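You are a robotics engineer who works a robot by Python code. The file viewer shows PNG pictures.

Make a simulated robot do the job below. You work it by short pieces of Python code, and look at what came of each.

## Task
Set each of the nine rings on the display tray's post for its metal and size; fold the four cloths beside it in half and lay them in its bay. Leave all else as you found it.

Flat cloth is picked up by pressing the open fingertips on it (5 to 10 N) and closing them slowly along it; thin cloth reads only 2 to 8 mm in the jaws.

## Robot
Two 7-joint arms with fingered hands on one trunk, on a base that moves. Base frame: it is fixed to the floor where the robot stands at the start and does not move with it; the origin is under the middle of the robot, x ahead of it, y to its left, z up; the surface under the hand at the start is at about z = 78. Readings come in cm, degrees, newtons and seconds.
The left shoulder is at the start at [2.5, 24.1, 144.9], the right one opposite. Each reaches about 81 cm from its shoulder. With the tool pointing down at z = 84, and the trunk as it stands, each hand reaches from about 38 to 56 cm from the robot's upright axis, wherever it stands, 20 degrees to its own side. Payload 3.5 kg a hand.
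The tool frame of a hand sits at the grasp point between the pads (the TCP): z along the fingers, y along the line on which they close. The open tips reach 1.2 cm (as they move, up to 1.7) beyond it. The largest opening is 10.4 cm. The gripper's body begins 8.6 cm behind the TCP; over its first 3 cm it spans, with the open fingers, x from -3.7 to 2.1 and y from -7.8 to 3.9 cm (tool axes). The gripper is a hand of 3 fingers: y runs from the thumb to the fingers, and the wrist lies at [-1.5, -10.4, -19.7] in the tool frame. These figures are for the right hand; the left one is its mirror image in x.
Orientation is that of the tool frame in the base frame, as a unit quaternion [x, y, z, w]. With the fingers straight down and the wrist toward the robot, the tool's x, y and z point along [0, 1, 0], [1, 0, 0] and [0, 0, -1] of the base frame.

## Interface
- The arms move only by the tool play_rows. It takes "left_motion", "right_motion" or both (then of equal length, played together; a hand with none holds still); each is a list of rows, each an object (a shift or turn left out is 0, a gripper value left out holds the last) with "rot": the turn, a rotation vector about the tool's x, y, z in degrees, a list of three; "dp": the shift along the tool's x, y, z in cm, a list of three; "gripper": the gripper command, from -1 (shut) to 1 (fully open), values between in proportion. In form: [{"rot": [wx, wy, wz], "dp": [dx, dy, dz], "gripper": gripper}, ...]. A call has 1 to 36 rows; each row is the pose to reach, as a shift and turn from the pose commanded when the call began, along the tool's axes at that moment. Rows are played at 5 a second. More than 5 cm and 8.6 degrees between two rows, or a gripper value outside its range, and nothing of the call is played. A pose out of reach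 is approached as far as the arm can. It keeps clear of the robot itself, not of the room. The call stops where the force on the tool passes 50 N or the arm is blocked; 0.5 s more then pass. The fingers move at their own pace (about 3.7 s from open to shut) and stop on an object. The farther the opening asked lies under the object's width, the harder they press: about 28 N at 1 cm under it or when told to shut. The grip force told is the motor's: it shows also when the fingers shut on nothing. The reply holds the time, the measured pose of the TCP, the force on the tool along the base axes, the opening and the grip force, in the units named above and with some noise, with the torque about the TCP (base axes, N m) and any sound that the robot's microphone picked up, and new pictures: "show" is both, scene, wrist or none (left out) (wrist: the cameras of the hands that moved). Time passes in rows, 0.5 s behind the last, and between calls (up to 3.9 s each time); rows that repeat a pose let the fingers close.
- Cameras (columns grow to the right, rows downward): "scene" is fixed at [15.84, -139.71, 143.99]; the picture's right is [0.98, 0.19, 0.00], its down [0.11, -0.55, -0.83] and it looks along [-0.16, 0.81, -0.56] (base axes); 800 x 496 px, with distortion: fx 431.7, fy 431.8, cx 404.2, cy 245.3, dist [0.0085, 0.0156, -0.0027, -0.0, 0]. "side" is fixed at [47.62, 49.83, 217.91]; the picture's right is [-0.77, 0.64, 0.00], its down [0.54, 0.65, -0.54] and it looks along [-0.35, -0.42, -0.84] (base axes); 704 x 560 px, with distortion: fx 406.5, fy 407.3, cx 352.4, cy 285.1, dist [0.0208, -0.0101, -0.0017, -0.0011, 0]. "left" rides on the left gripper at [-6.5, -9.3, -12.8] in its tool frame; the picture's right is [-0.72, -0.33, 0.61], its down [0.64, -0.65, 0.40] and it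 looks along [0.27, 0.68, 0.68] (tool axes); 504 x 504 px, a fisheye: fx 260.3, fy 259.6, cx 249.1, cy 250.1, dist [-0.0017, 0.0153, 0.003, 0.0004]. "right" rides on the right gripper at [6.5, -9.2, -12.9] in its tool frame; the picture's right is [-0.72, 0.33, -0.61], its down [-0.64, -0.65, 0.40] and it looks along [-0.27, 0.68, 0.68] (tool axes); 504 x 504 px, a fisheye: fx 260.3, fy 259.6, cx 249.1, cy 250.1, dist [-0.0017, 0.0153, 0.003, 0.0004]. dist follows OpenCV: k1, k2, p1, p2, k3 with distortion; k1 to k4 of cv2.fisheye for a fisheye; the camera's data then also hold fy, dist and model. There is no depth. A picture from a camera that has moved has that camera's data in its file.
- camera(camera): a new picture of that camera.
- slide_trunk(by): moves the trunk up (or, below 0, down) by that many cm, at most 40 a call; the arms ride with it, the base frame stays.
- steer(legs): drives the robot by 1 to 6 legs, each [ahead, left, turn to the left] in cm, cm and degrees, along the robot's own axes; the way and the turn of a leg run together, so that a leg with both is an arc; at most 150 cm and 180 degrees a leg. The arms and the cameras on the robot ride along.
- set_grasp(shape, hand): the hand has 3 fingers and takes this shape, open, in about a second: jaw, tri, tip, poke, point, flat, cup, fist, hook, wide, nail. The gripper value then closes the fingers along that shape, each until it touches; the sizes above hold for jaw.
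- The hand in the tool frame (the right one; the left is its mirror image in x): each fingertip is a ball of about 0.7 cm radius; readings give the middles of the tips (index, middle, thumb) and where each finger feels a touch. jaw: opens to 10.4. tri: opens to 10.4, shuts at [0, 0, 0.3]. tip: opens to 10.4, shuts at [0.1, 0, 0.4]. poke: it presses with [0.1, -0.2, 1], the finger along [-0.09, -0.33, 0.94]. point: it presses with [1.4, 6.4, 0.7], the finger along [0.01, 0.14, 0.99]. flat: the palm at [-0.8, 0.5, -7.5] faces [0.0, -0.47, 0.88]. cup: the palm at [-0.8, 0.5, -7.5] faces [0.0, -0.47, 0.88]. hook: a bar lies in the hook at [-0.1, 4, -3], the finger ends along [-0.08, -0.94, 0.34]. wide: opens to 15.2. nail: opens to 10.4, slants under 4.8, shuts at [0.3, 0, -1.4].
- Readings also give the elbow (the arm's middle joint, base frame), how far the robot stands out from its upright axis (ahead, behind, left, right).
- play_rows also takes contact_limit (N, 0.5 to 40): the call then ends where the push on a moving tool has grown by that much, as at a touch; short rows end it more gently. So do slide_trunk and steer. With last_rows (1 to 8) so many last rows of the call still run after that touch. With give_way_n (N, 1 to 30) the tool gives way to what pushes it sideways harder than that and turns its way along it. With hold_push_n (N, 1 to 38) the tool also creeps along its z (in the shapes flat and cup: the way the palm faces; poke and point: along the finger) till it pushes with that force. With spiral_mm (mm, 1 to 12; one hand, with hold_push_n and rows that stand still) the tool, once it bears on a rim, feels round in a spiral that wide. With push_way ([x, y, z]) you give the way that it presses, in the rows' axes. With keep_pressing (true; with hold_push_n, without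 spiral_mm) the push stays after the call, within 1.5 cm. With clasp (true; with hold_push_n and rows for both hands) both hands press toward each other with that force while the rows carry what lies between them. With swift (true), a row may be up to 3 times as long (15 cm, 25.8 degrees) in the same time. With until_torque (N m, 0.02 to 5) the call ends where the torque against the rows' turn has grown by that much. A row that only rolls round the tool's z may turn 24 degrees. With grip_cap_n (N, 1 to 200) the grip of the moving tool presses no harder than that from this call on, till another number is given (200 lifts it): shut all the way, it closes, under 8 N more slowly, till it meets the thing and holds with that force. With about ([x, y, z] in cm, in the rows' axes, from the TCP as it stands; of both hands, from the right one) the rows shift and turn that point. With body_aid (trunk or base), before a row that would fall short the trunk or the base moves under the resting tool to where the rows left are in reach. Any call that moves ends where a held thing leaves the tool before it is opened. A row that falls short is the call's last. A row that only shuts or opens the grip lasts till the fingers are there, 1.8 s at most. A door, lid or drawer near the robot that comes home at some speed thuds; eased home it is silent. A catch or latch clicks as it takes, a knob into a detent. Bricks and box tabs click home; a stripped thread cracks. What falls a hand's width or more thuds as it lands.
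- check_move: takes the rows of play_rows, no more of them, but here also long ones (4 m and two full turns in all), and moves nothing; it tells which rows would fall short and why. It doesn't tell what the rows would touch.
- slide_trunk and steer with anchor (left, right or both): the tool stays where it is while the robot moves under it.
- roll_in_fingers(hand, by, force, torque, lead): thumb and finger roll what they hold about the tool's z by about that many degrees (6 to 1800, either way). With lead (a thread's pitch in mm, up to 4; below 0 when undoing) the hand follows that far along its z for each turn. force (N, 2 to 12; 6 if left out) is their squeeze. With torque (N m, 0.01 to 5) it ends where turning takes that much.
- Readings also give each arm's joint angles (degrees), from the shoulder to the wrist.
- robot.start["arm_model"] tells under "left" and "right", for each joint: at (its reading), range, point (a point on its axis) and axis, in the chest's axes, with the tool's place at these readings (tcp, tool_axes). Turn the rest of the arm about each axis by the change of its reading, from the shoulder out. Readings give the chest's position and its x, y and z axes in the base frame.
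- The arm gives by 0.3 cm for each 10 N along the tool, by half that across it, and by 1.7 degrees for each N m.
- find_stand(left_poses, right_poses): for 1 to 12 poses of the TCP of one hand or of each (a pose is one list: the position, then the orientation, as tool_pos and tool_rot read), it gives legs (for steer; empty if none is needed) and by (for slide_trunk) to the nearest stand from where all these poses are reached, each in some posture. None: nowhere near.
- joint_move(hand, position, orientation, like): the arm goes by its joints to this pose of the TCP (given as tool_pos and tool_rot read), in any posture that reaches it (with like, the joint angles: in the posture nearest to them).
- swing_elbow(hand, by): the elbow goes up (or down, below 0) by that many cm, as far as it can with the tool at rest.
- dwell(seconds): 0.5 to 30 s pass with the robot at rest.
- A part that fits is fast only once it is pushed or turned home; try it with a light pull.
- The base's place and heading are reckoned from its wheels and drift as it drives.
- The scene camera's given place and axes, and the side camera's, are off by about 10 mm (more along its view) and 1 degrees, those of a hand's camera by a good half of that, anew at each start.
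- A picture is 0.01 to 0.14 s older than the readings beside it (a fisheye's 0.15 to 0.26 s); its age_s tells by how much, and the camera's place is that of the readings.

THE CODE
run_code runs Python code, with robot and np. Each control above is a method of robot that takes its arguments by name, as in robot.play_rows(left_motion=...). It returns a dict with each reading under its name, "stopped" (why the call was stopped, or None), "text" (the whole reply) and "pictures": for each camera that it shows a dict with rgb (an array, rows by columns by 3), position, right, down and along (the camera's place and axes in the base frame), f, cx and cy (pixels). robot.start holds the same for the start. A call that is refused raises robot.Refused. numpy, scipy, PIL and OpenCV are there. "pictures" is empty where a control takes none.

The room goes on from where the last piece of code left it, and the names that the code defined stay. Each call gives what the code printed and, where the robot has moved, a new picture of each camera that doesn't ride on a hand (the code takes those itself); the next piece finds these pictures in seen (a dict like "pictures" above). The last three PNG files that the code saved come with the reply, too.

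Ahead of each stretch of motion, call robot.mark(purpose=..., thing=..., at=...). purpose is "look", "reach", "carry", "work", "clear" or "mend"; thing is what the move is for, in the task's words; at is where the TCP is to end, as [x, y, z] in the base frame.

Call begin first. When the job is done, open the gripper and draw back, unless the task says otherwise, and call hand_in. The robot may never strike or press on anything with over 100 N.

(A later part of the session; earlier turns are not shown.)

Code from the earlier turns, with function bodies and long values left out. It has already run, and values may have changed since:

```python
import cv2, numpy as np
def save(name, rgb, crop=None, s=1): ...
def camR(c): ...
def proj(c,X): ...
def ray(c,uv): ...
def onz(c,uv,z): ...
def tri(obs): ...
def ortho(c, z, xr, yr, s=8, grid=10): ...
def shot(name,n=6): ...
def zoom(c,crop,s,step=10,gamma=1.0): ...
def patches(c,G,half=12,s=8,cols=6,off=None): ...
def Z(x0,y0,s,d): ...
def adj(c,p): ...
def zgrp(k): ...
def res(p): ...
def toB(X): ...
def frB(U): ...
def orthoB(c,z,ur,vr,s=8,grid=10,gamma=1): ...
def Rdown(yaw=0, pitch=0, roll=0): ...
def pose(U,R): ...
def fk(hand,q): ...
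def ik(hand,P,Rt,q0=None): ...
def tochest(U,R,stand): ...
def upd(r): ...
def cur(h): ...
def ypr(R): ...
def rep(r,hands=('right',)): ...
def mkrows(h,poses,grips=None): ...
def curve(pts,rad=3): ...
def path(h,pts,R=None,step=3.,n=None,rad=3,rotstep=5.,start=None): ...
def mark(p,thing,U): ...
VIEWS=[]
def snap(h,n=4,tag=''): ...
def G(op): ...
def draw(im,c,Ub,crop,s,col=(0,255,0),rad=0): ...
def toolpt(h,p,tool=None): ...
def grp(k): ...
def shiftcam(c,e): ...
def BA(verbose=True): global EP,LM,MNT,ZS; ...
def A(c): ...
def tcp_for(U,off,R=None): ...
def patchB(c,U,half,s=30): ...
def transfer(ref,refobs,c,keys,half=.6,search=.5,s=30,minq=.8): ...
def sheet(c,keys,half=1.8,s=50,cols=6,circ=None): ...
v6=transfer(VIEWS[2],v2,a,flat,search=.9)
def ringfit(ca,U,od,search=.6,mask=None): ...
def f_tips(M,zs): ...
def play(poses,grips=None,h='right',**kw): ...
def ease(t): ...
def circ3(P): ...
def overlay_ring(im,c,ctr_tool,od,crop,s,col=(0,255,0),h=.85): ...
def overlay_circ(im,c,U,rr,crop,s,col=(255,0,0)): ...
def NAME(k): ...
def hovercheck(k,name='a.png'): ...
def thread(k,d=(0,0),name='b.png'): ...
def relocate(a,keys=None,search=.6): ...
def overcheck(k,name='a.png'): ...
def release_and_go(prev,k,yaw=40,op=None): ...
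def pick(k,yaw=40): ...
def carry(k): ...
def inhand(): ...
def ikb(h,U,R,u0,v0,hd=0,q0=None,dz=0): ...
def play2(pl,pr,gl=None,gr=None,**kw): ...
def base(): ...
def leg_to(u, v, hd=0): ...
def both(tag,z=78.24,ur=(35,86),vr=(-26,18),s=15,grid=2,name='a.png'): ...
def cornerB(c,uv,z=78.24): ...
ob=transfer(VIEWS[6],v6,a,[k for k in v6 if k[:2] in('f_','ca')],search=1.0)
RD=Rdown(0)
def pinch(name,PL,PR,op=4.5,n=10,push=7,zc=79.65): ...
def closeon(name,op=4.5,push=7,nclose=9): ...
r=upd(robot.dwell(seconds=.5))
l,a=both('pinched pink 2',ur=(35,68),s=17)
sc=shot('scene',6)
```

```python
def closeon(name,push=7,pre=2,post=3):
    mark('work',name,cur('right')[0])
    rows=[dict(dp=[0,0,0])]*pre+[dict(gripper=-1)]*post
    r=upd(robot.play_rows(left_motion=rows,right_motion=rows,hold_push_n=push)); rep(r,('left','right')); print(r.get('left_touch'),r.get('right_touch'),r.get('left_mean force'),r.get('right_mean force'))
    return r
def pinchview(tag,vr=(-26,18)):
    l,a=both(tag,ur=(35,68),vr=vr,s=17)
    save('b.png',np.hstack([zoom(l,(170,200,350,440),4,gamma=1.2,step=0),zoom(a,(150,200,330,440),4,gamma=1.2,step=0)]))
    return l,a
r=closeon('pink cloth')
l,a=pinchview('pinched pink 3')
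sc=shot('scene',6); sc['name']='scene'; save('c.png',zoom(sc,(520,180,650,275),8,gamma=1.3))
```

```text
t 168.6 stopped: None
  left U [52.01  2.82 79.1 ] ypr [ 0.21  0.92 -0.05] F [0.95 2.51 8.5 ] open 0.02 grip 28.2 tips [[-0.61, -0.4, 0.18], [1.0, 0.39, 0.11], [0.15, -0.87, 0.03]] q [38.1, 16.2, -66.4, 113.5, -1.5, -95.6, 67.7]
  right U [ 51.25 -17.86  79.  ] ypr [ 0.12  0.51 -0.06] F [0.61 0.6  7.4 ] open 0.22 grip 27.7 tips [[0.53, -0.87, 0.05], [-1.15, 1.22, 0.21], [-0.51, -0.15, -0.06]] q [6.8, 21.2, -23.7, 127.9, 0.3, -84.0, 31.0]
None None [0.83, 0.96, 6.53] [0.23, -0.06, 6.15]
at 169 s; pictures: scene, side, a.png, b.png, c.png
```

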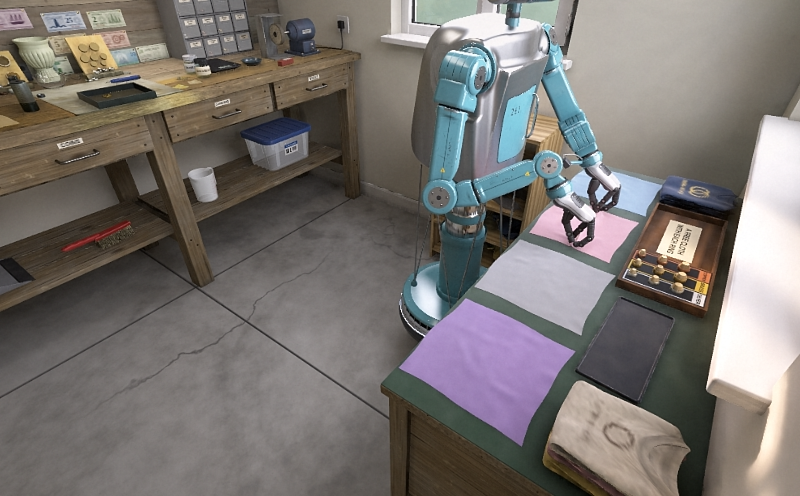

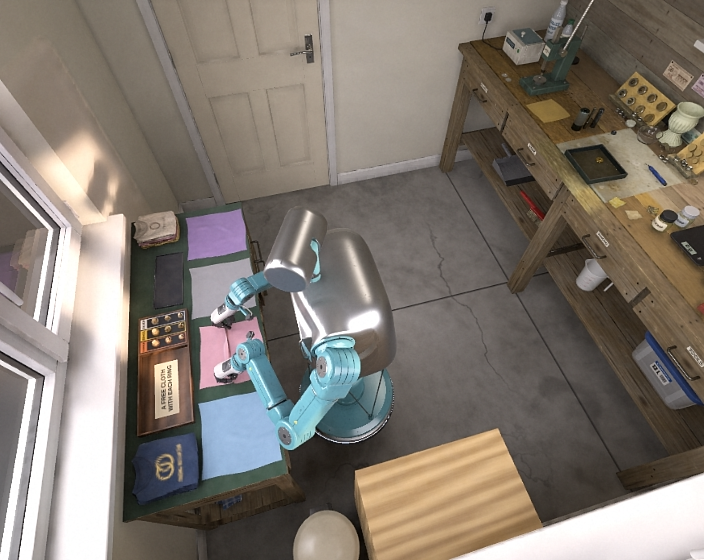

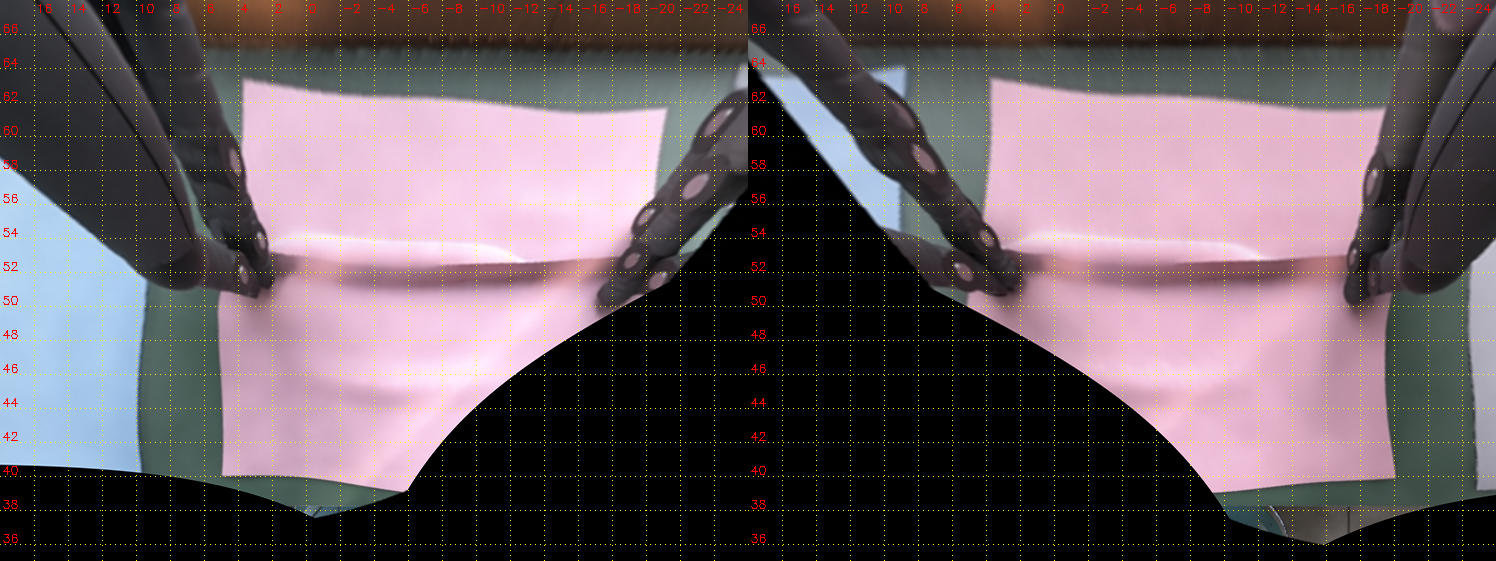

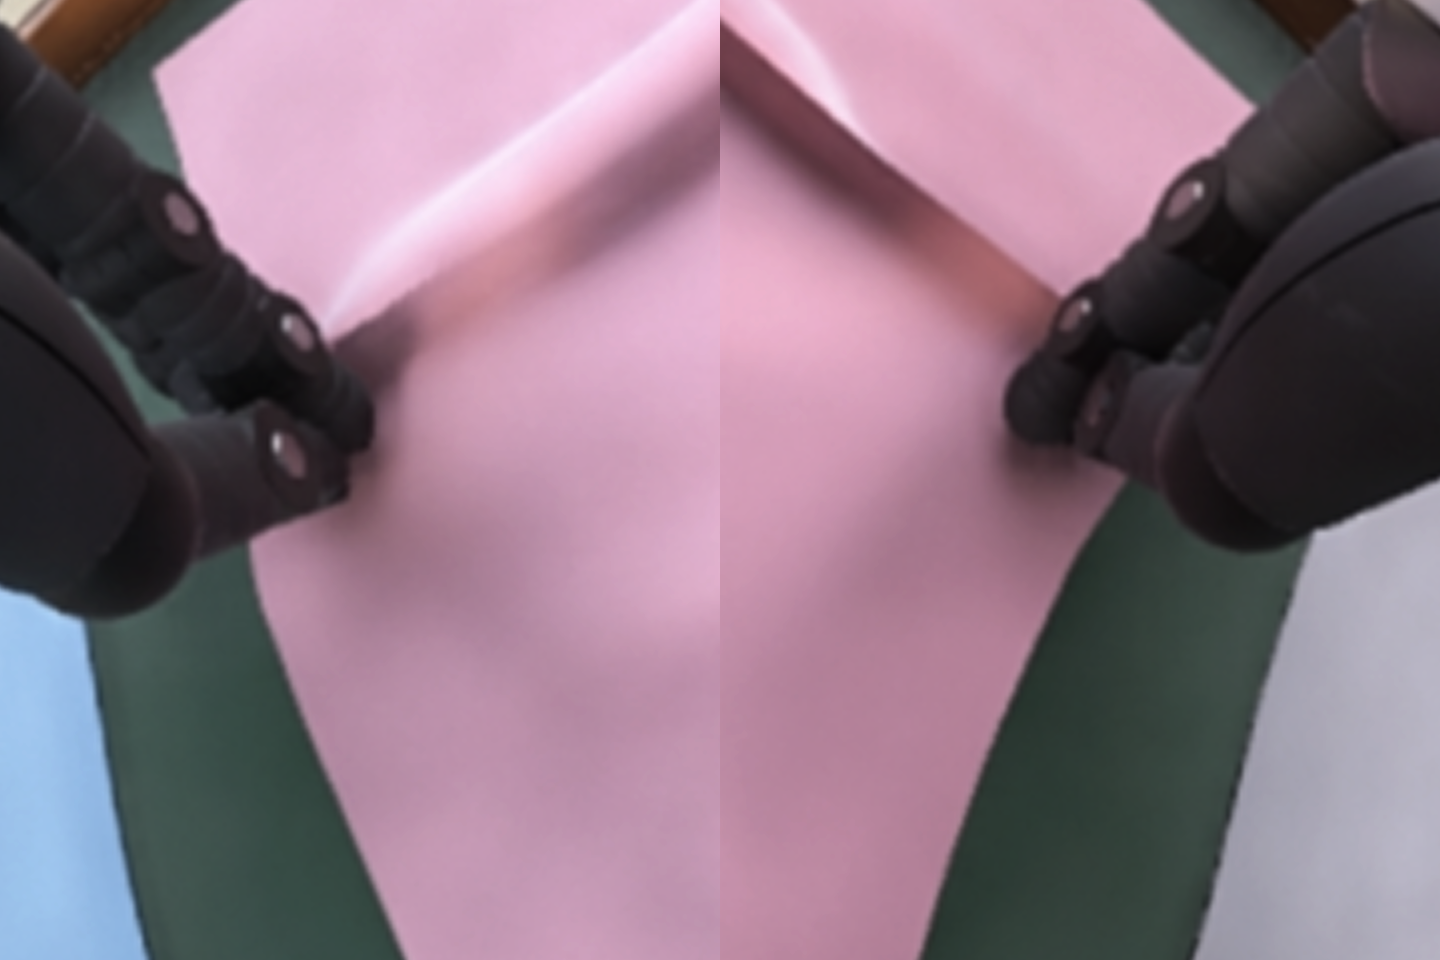

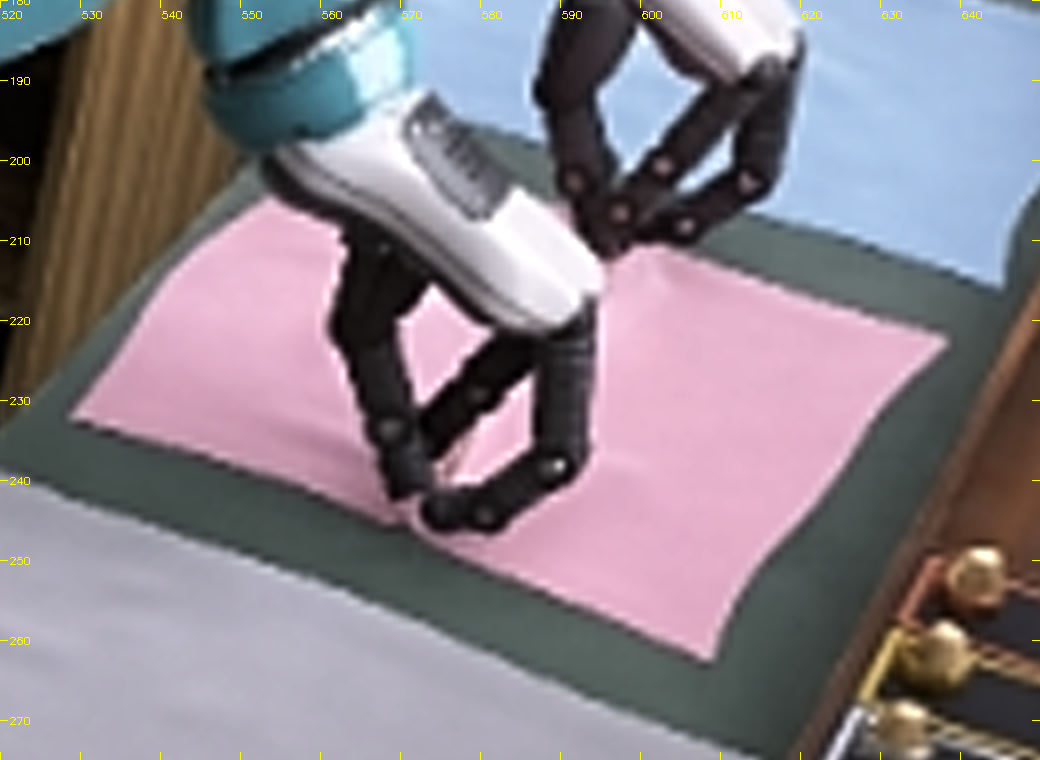

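```python
UL,_=cur('left'); UR,_=cur('right')
mark('work','pink cloth',[53,UR[1],91])
n=6
r=play2(path('left',[[UL[0],UL[1],82.8]],RD,n=n),path('right',[[UR[0],UR[1],82.8]],RD,n=n)); rep(r,('left','right')); print(r.get('left_touch'),r.get('right_touch'))
a=snap('right',tag='lift1'); l=snap('left',tag='lift1'); save('b.png',np.hstack([l['rgb'],a['rgb']]),s=1.7)
sc=shot('scene',6); sc['name']='scene'; save('c.png',zoom(sc,(520,170,650,275),8,gamma=1.3))
```

```text
t 170.0 stopped: stopped in row 5 (left hand): the held thing left the tool; the commanded pose is now the measured one
  left U [51.94  2.75 82.2 ] ypr [ 0.12 -0.38 -0.16] F [ 0.06  0.36 -1.1 ] open 0.02 grip 25.7 tips [[-0.5, -0.74, 0.0], [1.03, 0.5, 0.3], [0.48, -0.23, -0.11]] q [40.1, 14.9, -63.7, 117.0, 1.8, -101.5, 65.4]
  right U [ 51.23 -17.87  82.19] ypr [ 0.12 -0.35  0.09] F [-0.28  0.86  0.6 ] open 0.19 grip 28.4 tips [[0.53, -0.87, 0.05], [-1.15, 1.22, 0.21], [-0.34, -0.1, -0.08]] q [10.3, 20.5, -22.6, 132.0, 2.9, -92.1, 29.9]
None None
at 170 s; pictures: scene, side, b.png, c.png
```

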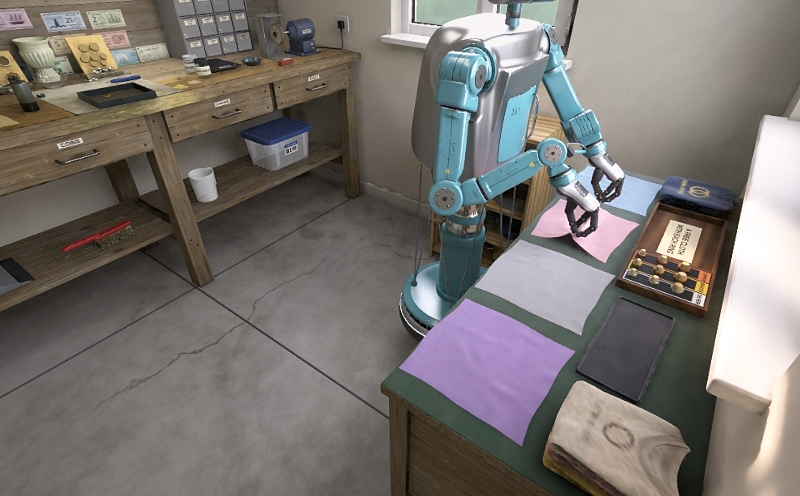

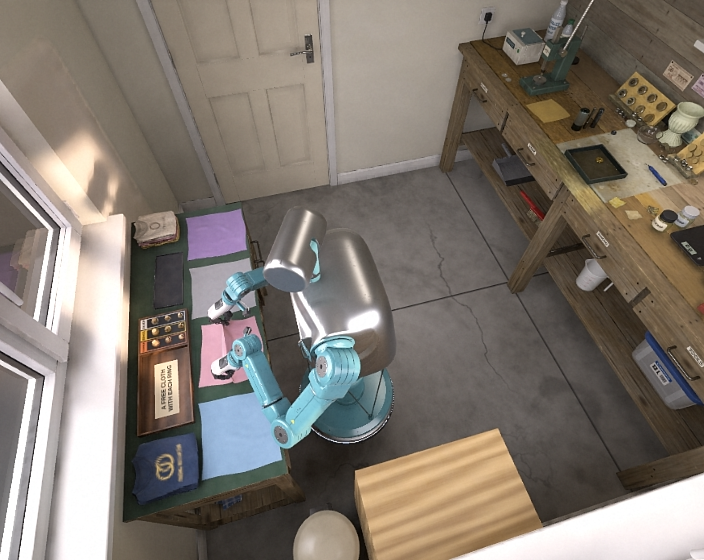

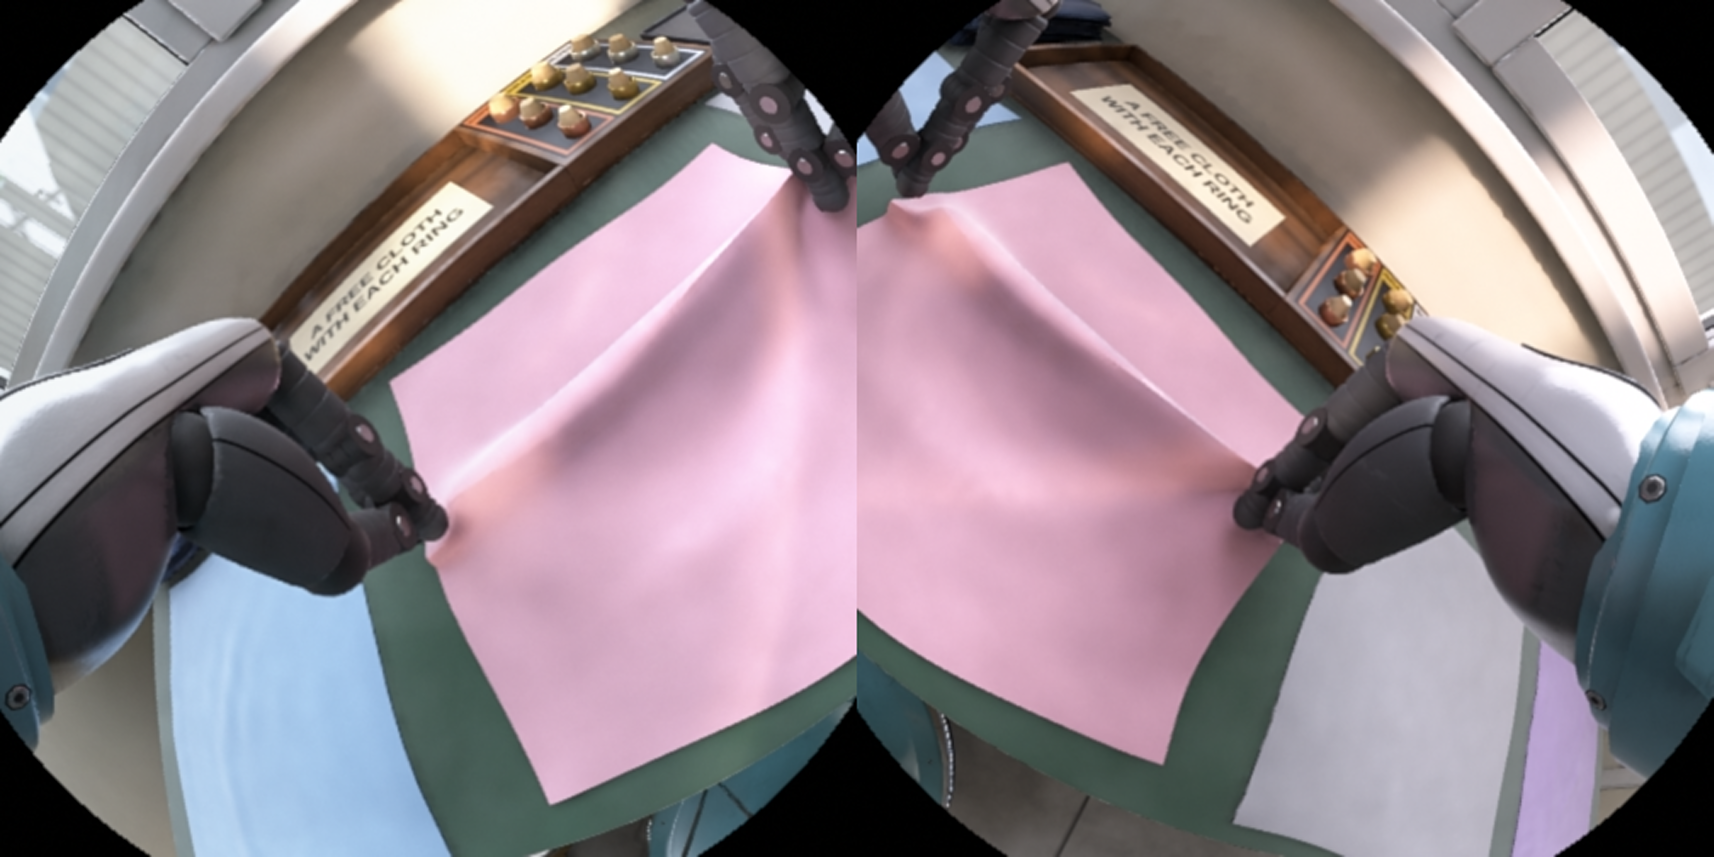

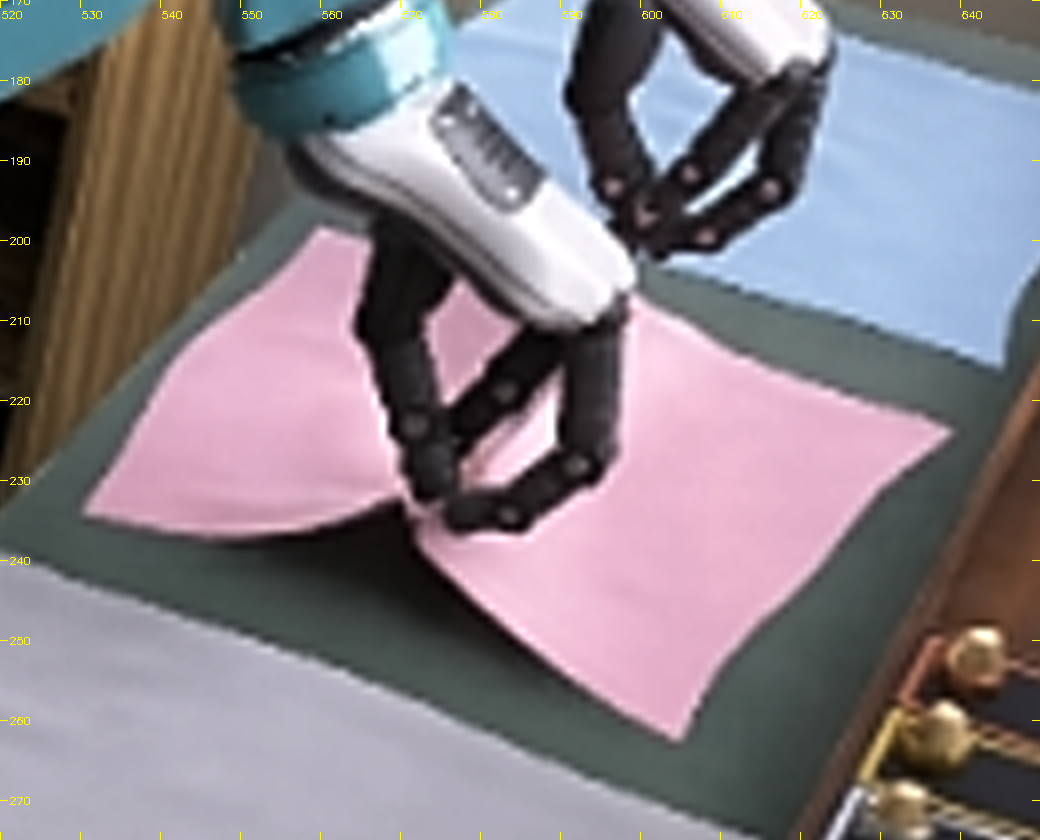

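```python
r=upd(robot.dwell(seconds=.5)); rep(r,('left','right'))
l,a=pinchview('lost left')
sc=shot('scene',6); sc['name']='scene'; save('c.png',zoom(sc,(520,170,650,275),8,gamma=1.3))
```

```text
t 170.5 stopped: None
  left U [51.94  2.76 82.22] ypr [ 0.12 -0.38 -0.16] F [ 0.15  0.4  -0.7 ] open 0.19 grip 3.2 tips [[-0.66, -0.41, 0.12], [1.14, 0.63, 0.24], [0.48, -0.23, -0.11]] q [40.1, 14.9, -63.7, 117.0, 1.9, -101.5, 65.4]
  right U [ 51.23 -17.89  82.24] ypr [ 0.12 -0.35  0.09] F [-0.1   0.94  1.4 ] open 0.19 grip 27.7 tips [[0.53, -0.87, 0.05], [-1.15, 1.22, 0.21], [-0.34, -0.1, -0.08]] q [10.3, 20.5, -22.6, 132.1, 3.0, -92.1, 29.9]
at 170 s; pictures: scene, side, a.png, b.png, c.png
```

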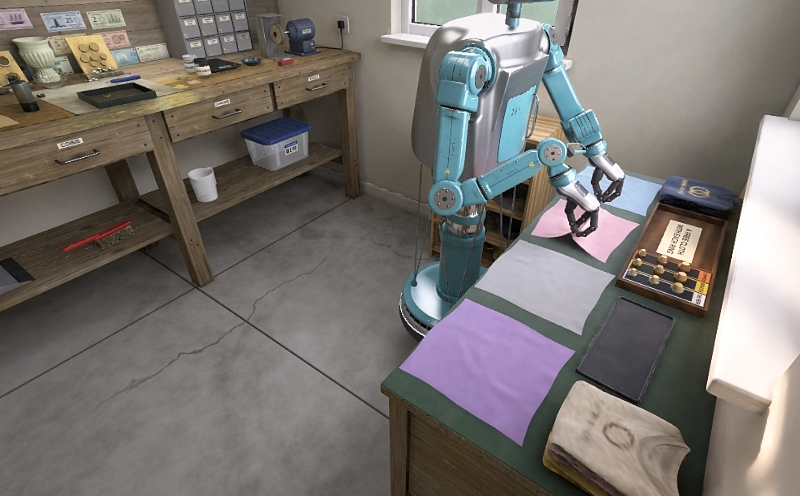

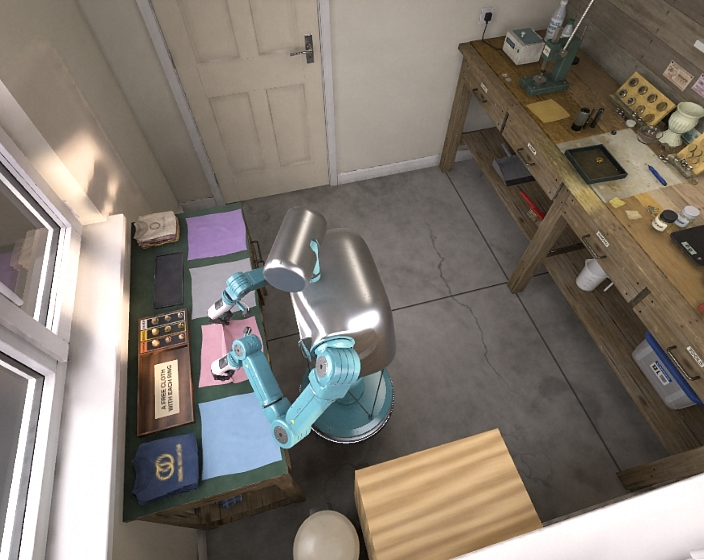

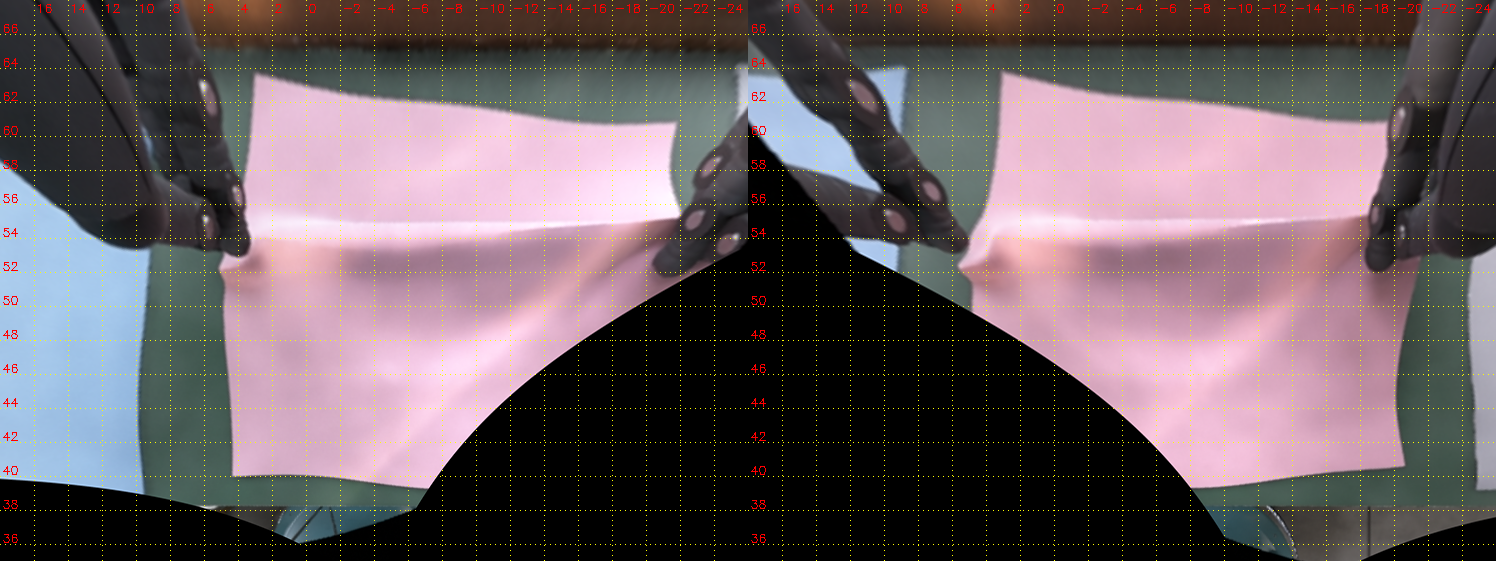

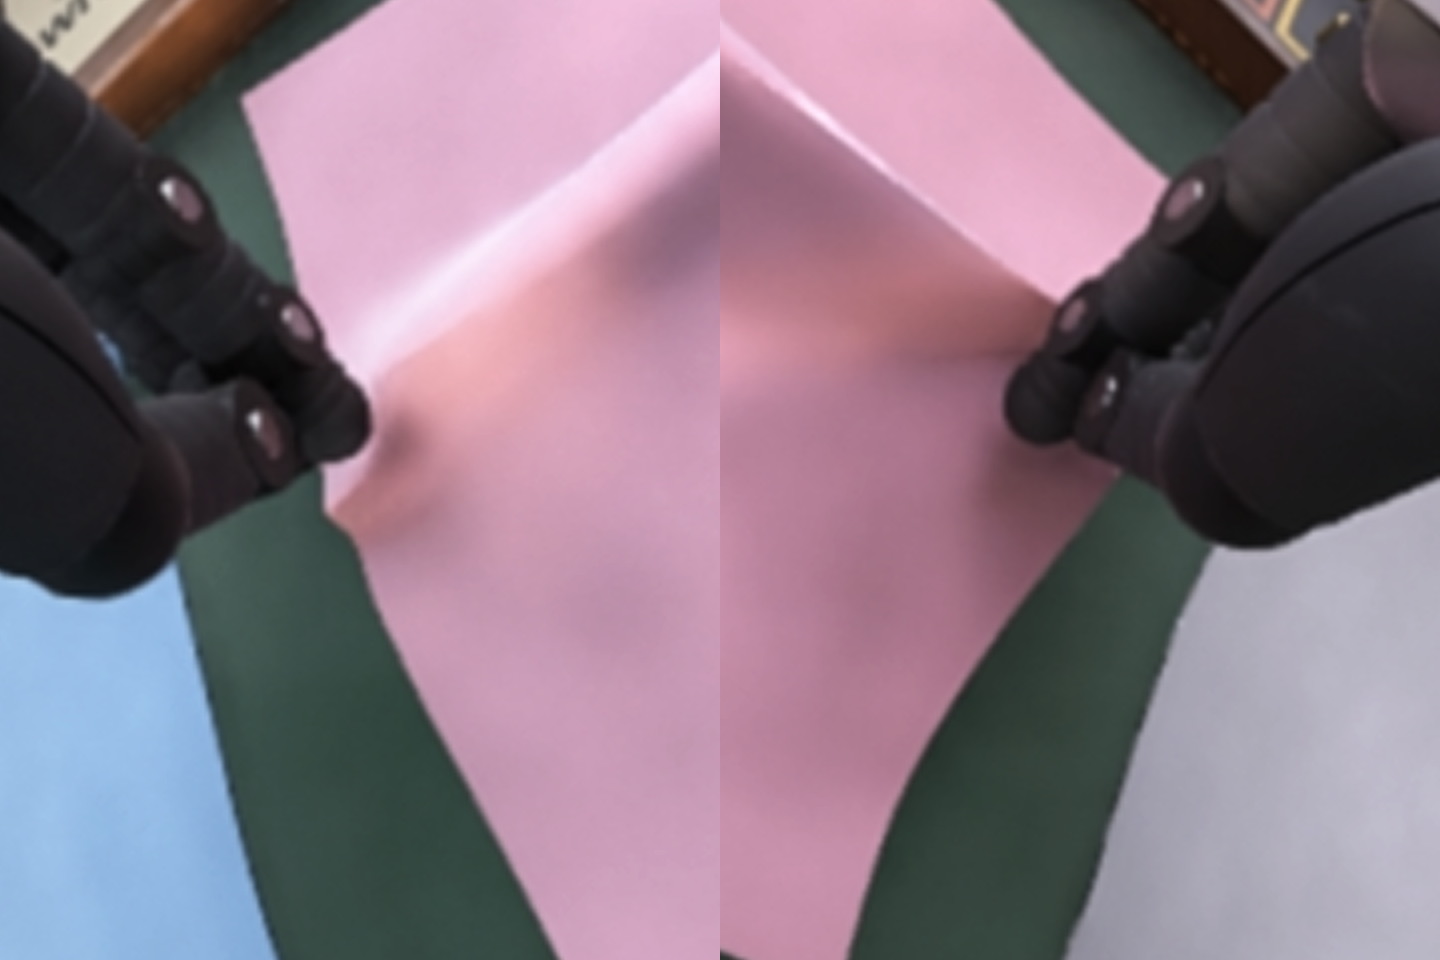

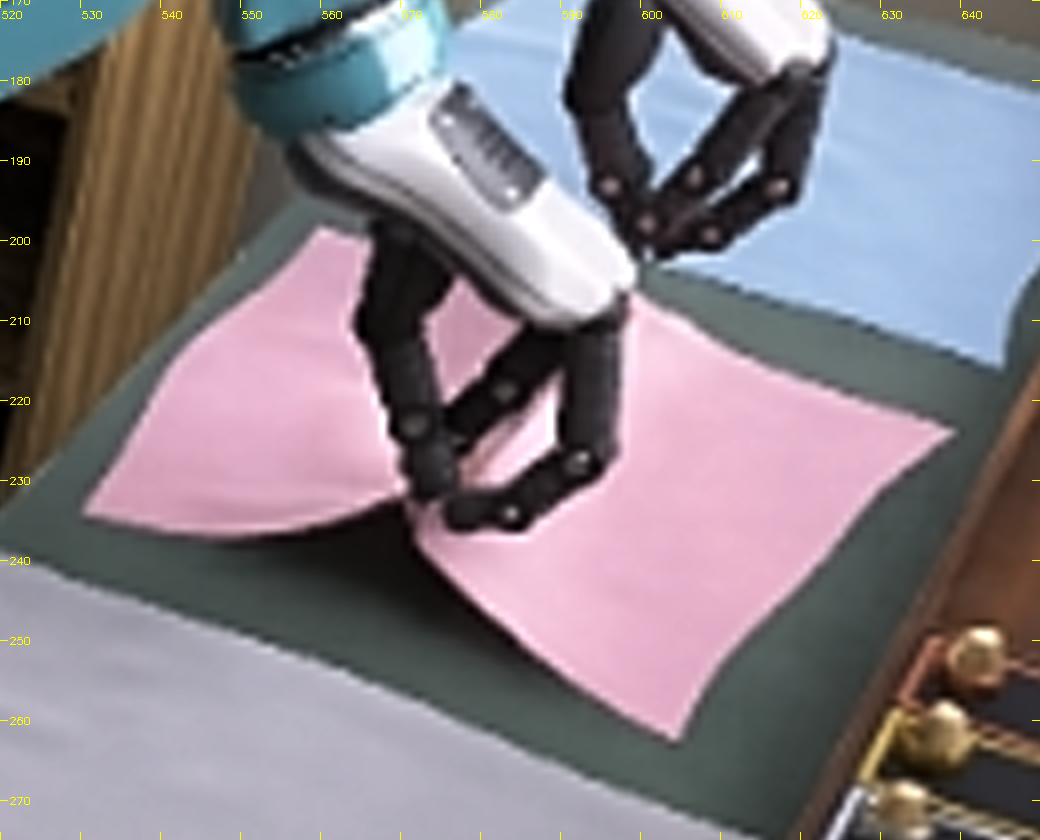

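```python
UL,_=cur('left'); UR,_=cur('right')
mark('mend','pink cloth',[51,-17.2,81.8])
n=8
r=play2(path('left',[[51.3,1.8,82.0]],RD,n=n),path('right',[[50.6,-17.3,82.0]],RD,n=n),[G(6.8)]*n,[G(6.8)]*n); rep(r,('left','right'))
l,a=pinchview('reopen')
sc=shot('scene',6); sc['name']='scene'; save('c.png',zoom(sc,(520,170,650,275),8,gamma=1.3))
```

```text
t 173.1 stopped: None
  left U [51.32  1.82 81.97] ypr [0.12 0.06 0.1 ] F [ 0.22  0.98 -0.4 ] open 6.94 grip 0.0 tips [[-0.66, 4.07, 0.49], [1.23, 4.2, 0.37], [0.06, -4.16, 0.32]] q [39.8, 13.3, -65.2, 116.4, 0.0, -102.2, 66.1]
  right U [ 50.61 -17.33  82.02] ypr [ 0.12 -0.35  0.09] F [0.96 0.54 1.1 ] open 6.75 grip 0.1 tips [[0.57, 4.09, 0.4], [-1.06, 4.07, 0.37], [0.0, -4.18, 0.27]] q [9.4, 20.1, -23.7, 132.7, 1.5, -92.1, 30.5]
at 173 s; pictures: scene, side, a.png, b.png, c.png
```

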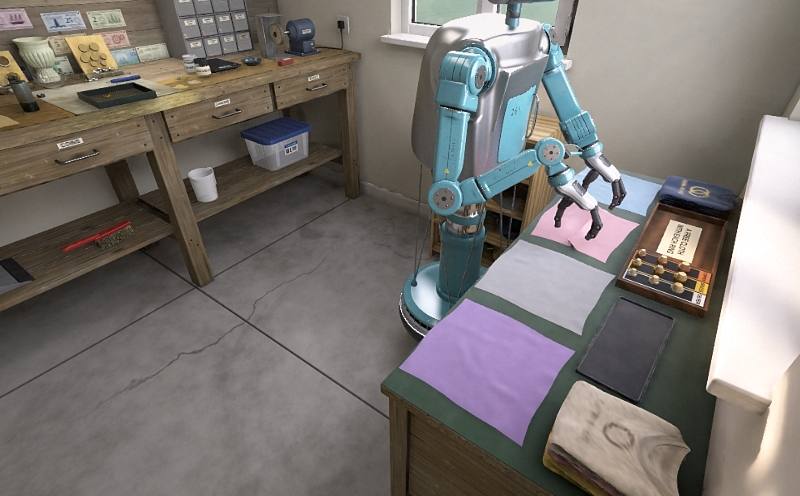

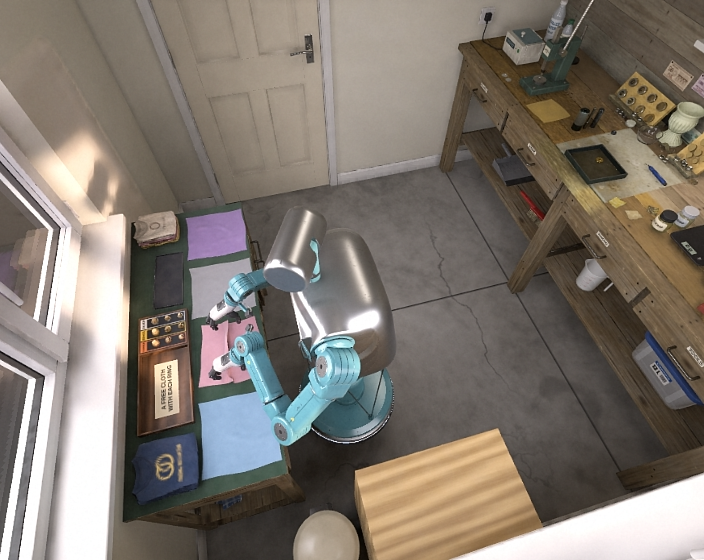

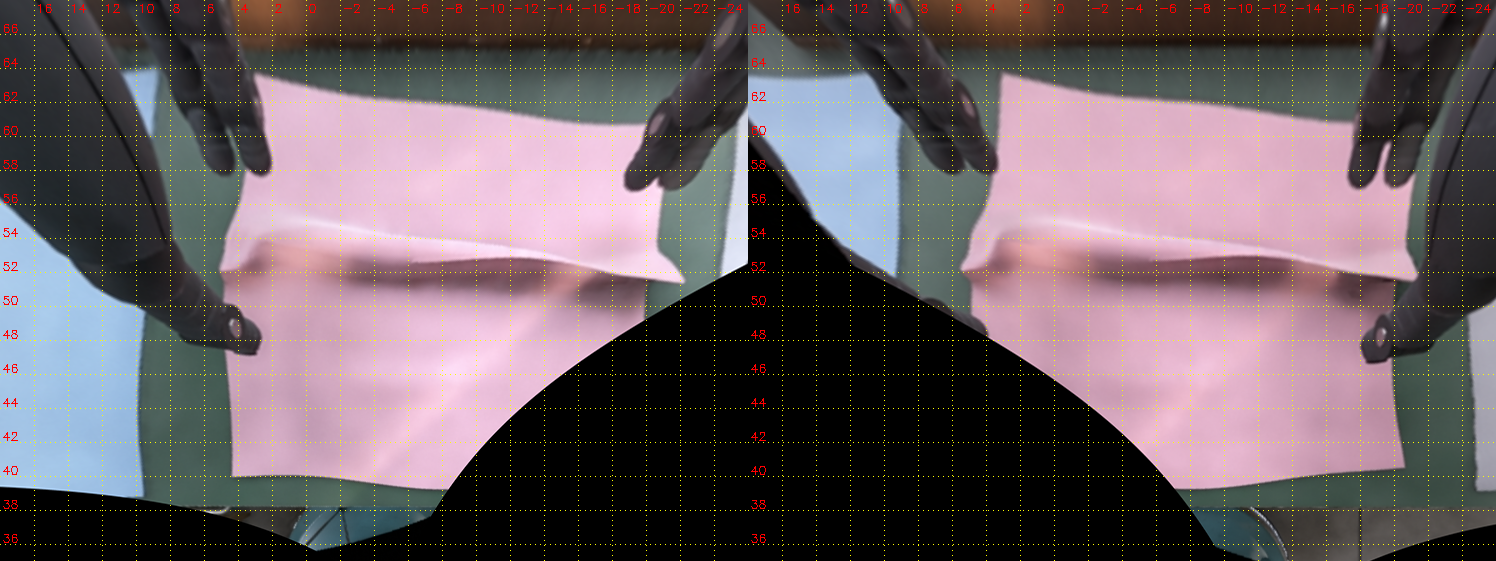

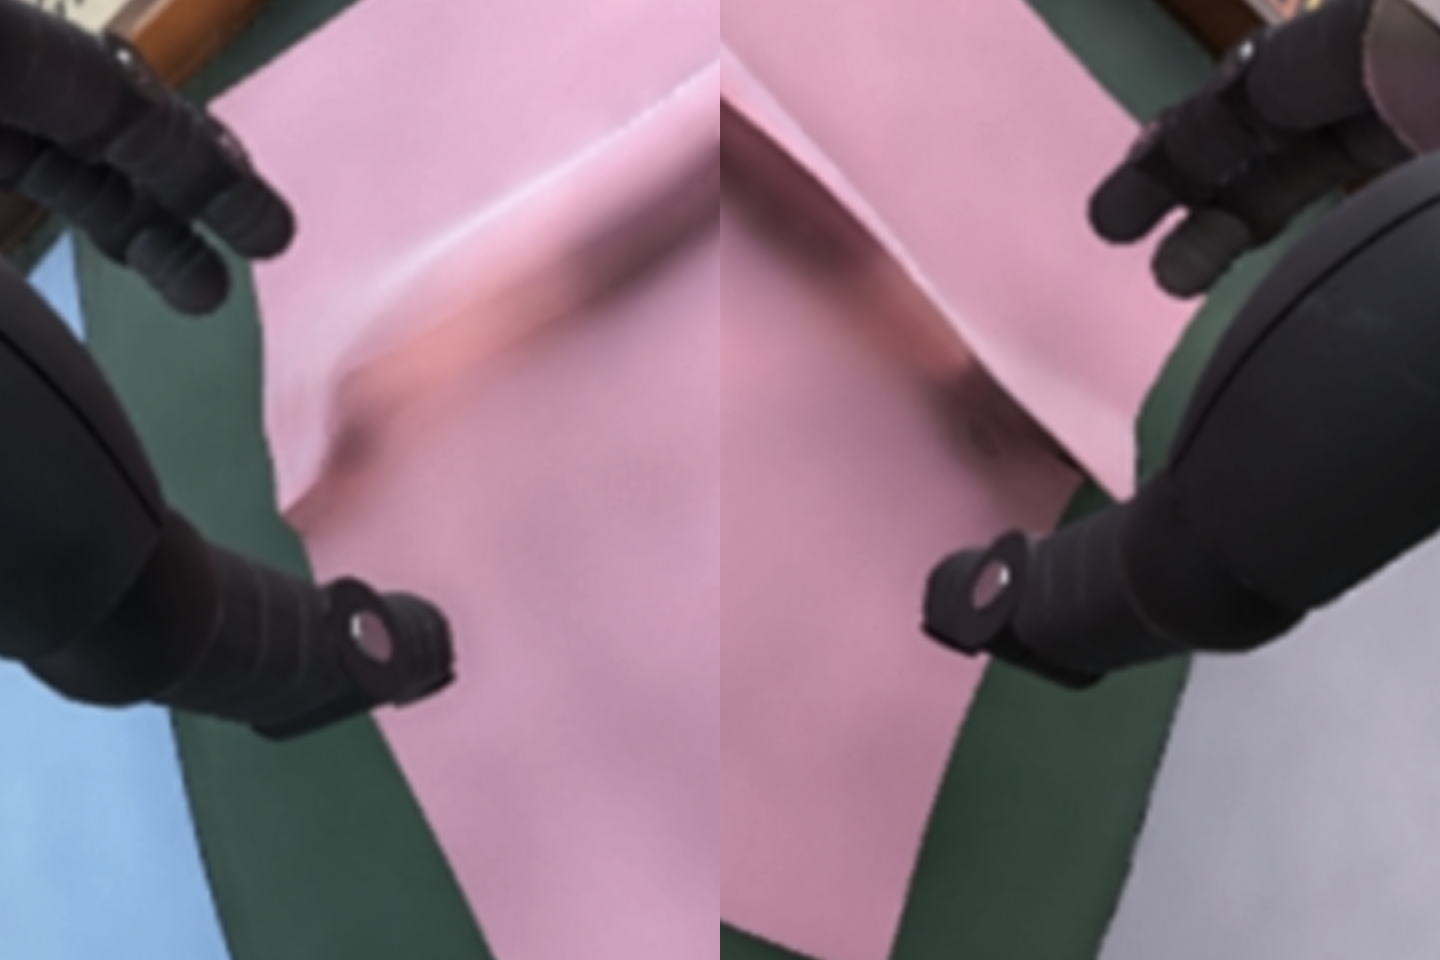

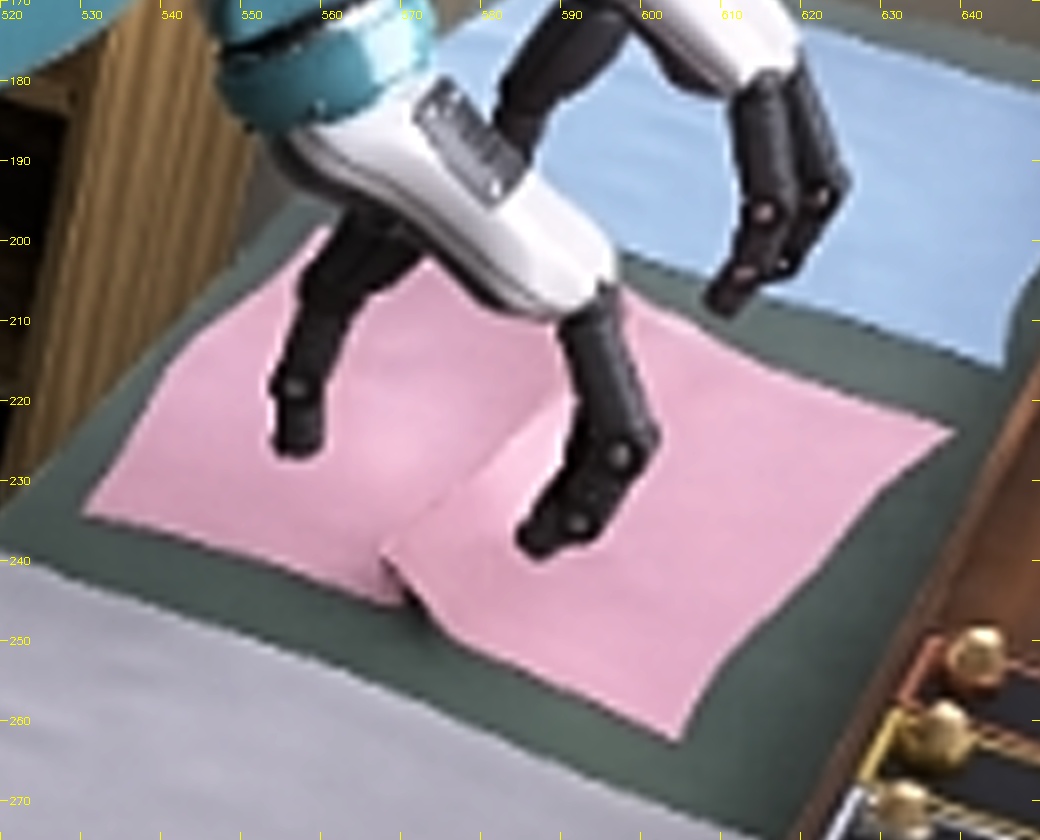

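```python
n=5
r=play2(path('left',[[51.4,1.3,79.6]],RD,n=n),path('right',[[50.4,-17.3,79.6]],RD,n=n),grip_cap_n=12); rep(r,('left','right'))
def closeon(name,push=7,pre=3,post=3,purpose='work'):
    mark(purpose,name,cur('right')[0])
    rows=[dict(dp=[0,0,0])]*pre+[dict(gripper=-1)]*post
    r=upd(robot.play_rows(left_motion=rows,right_motion=rows,hold_push_n=push,grip_cap_n=12)); rep(r,('left','right')); print(r.get('left_touch'),r.get('right_touch'),r.get('left_mean force'),r.get('right_mean force'))
    return r
r=closeon('pink cloth',purpose='mend')
l,a=pinchview('pinched pink 4')
sc=shot('scene',6); sc['name']='scene'; save('c.png',zoom(sc,(520,170,650,275),8,gamma=1.3))
```

```text
t 174.5 stopped: None
  left U [51.35  1.3  79.64] ypr [-0.04  0.06  0.1 ] F [ 0.02  0.45 -0.5 ] open 6.94 grip 0.0 tips [[-0.66, 4.07, 0.49], [1.23, 4.2, 0.37], [0.06, -4.16, 0.32]] q [38.1, 13.1, -66.5, 112.9, -1.9, -98.2, 67.1]
  right U [ 50.4  -17.29  79.52] ypr [ 0.12  0.25 -0.03] F [-0.03  0.31  1.3 ] open 6.75 grip 0.1 tips [[0.57, 4.09, 0.4], [-1.06, 4.07, 0.37], [0.0, -4.18, 0.27]] q [6.2, 20.6, -24.5, 130.0, -0.9, -85.9, 31.3]
t 178.9 stopped: None
  left U [51.54  1.19 79.06] ypr [-0.29  0.52 -0.47] F [2.97 0.46 8.2 ] open 1.36 grip 12.0 tips [[-0.63, 0.56, 0.3], [1.09, 1.31, 0.21], [-0.14, -0.77, 0.09]] q [37.6, 13.4, -66.6, 112.0, -2.4, -96.1, 67.2]
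  right U [ 50.47 -17.23  79.12] ypr [0.21 0.63 0.13] F [0.32 1.24 7.8 ] open 1.33 grip 11.8 tips [[0.44, 0.31, 0.22], [-1.17, 1.24, 0.27], [0.06, -1.14, 0.18]] q [5.8, 20.7, -24.6, 129.3, -1.2, -84.6, 31.4]
None None [2.4, -0.01, 5.9] [0.86, 0.14, 5.73]
at 180 s; pictures: scene, side, a.png, b.png, c.png
```

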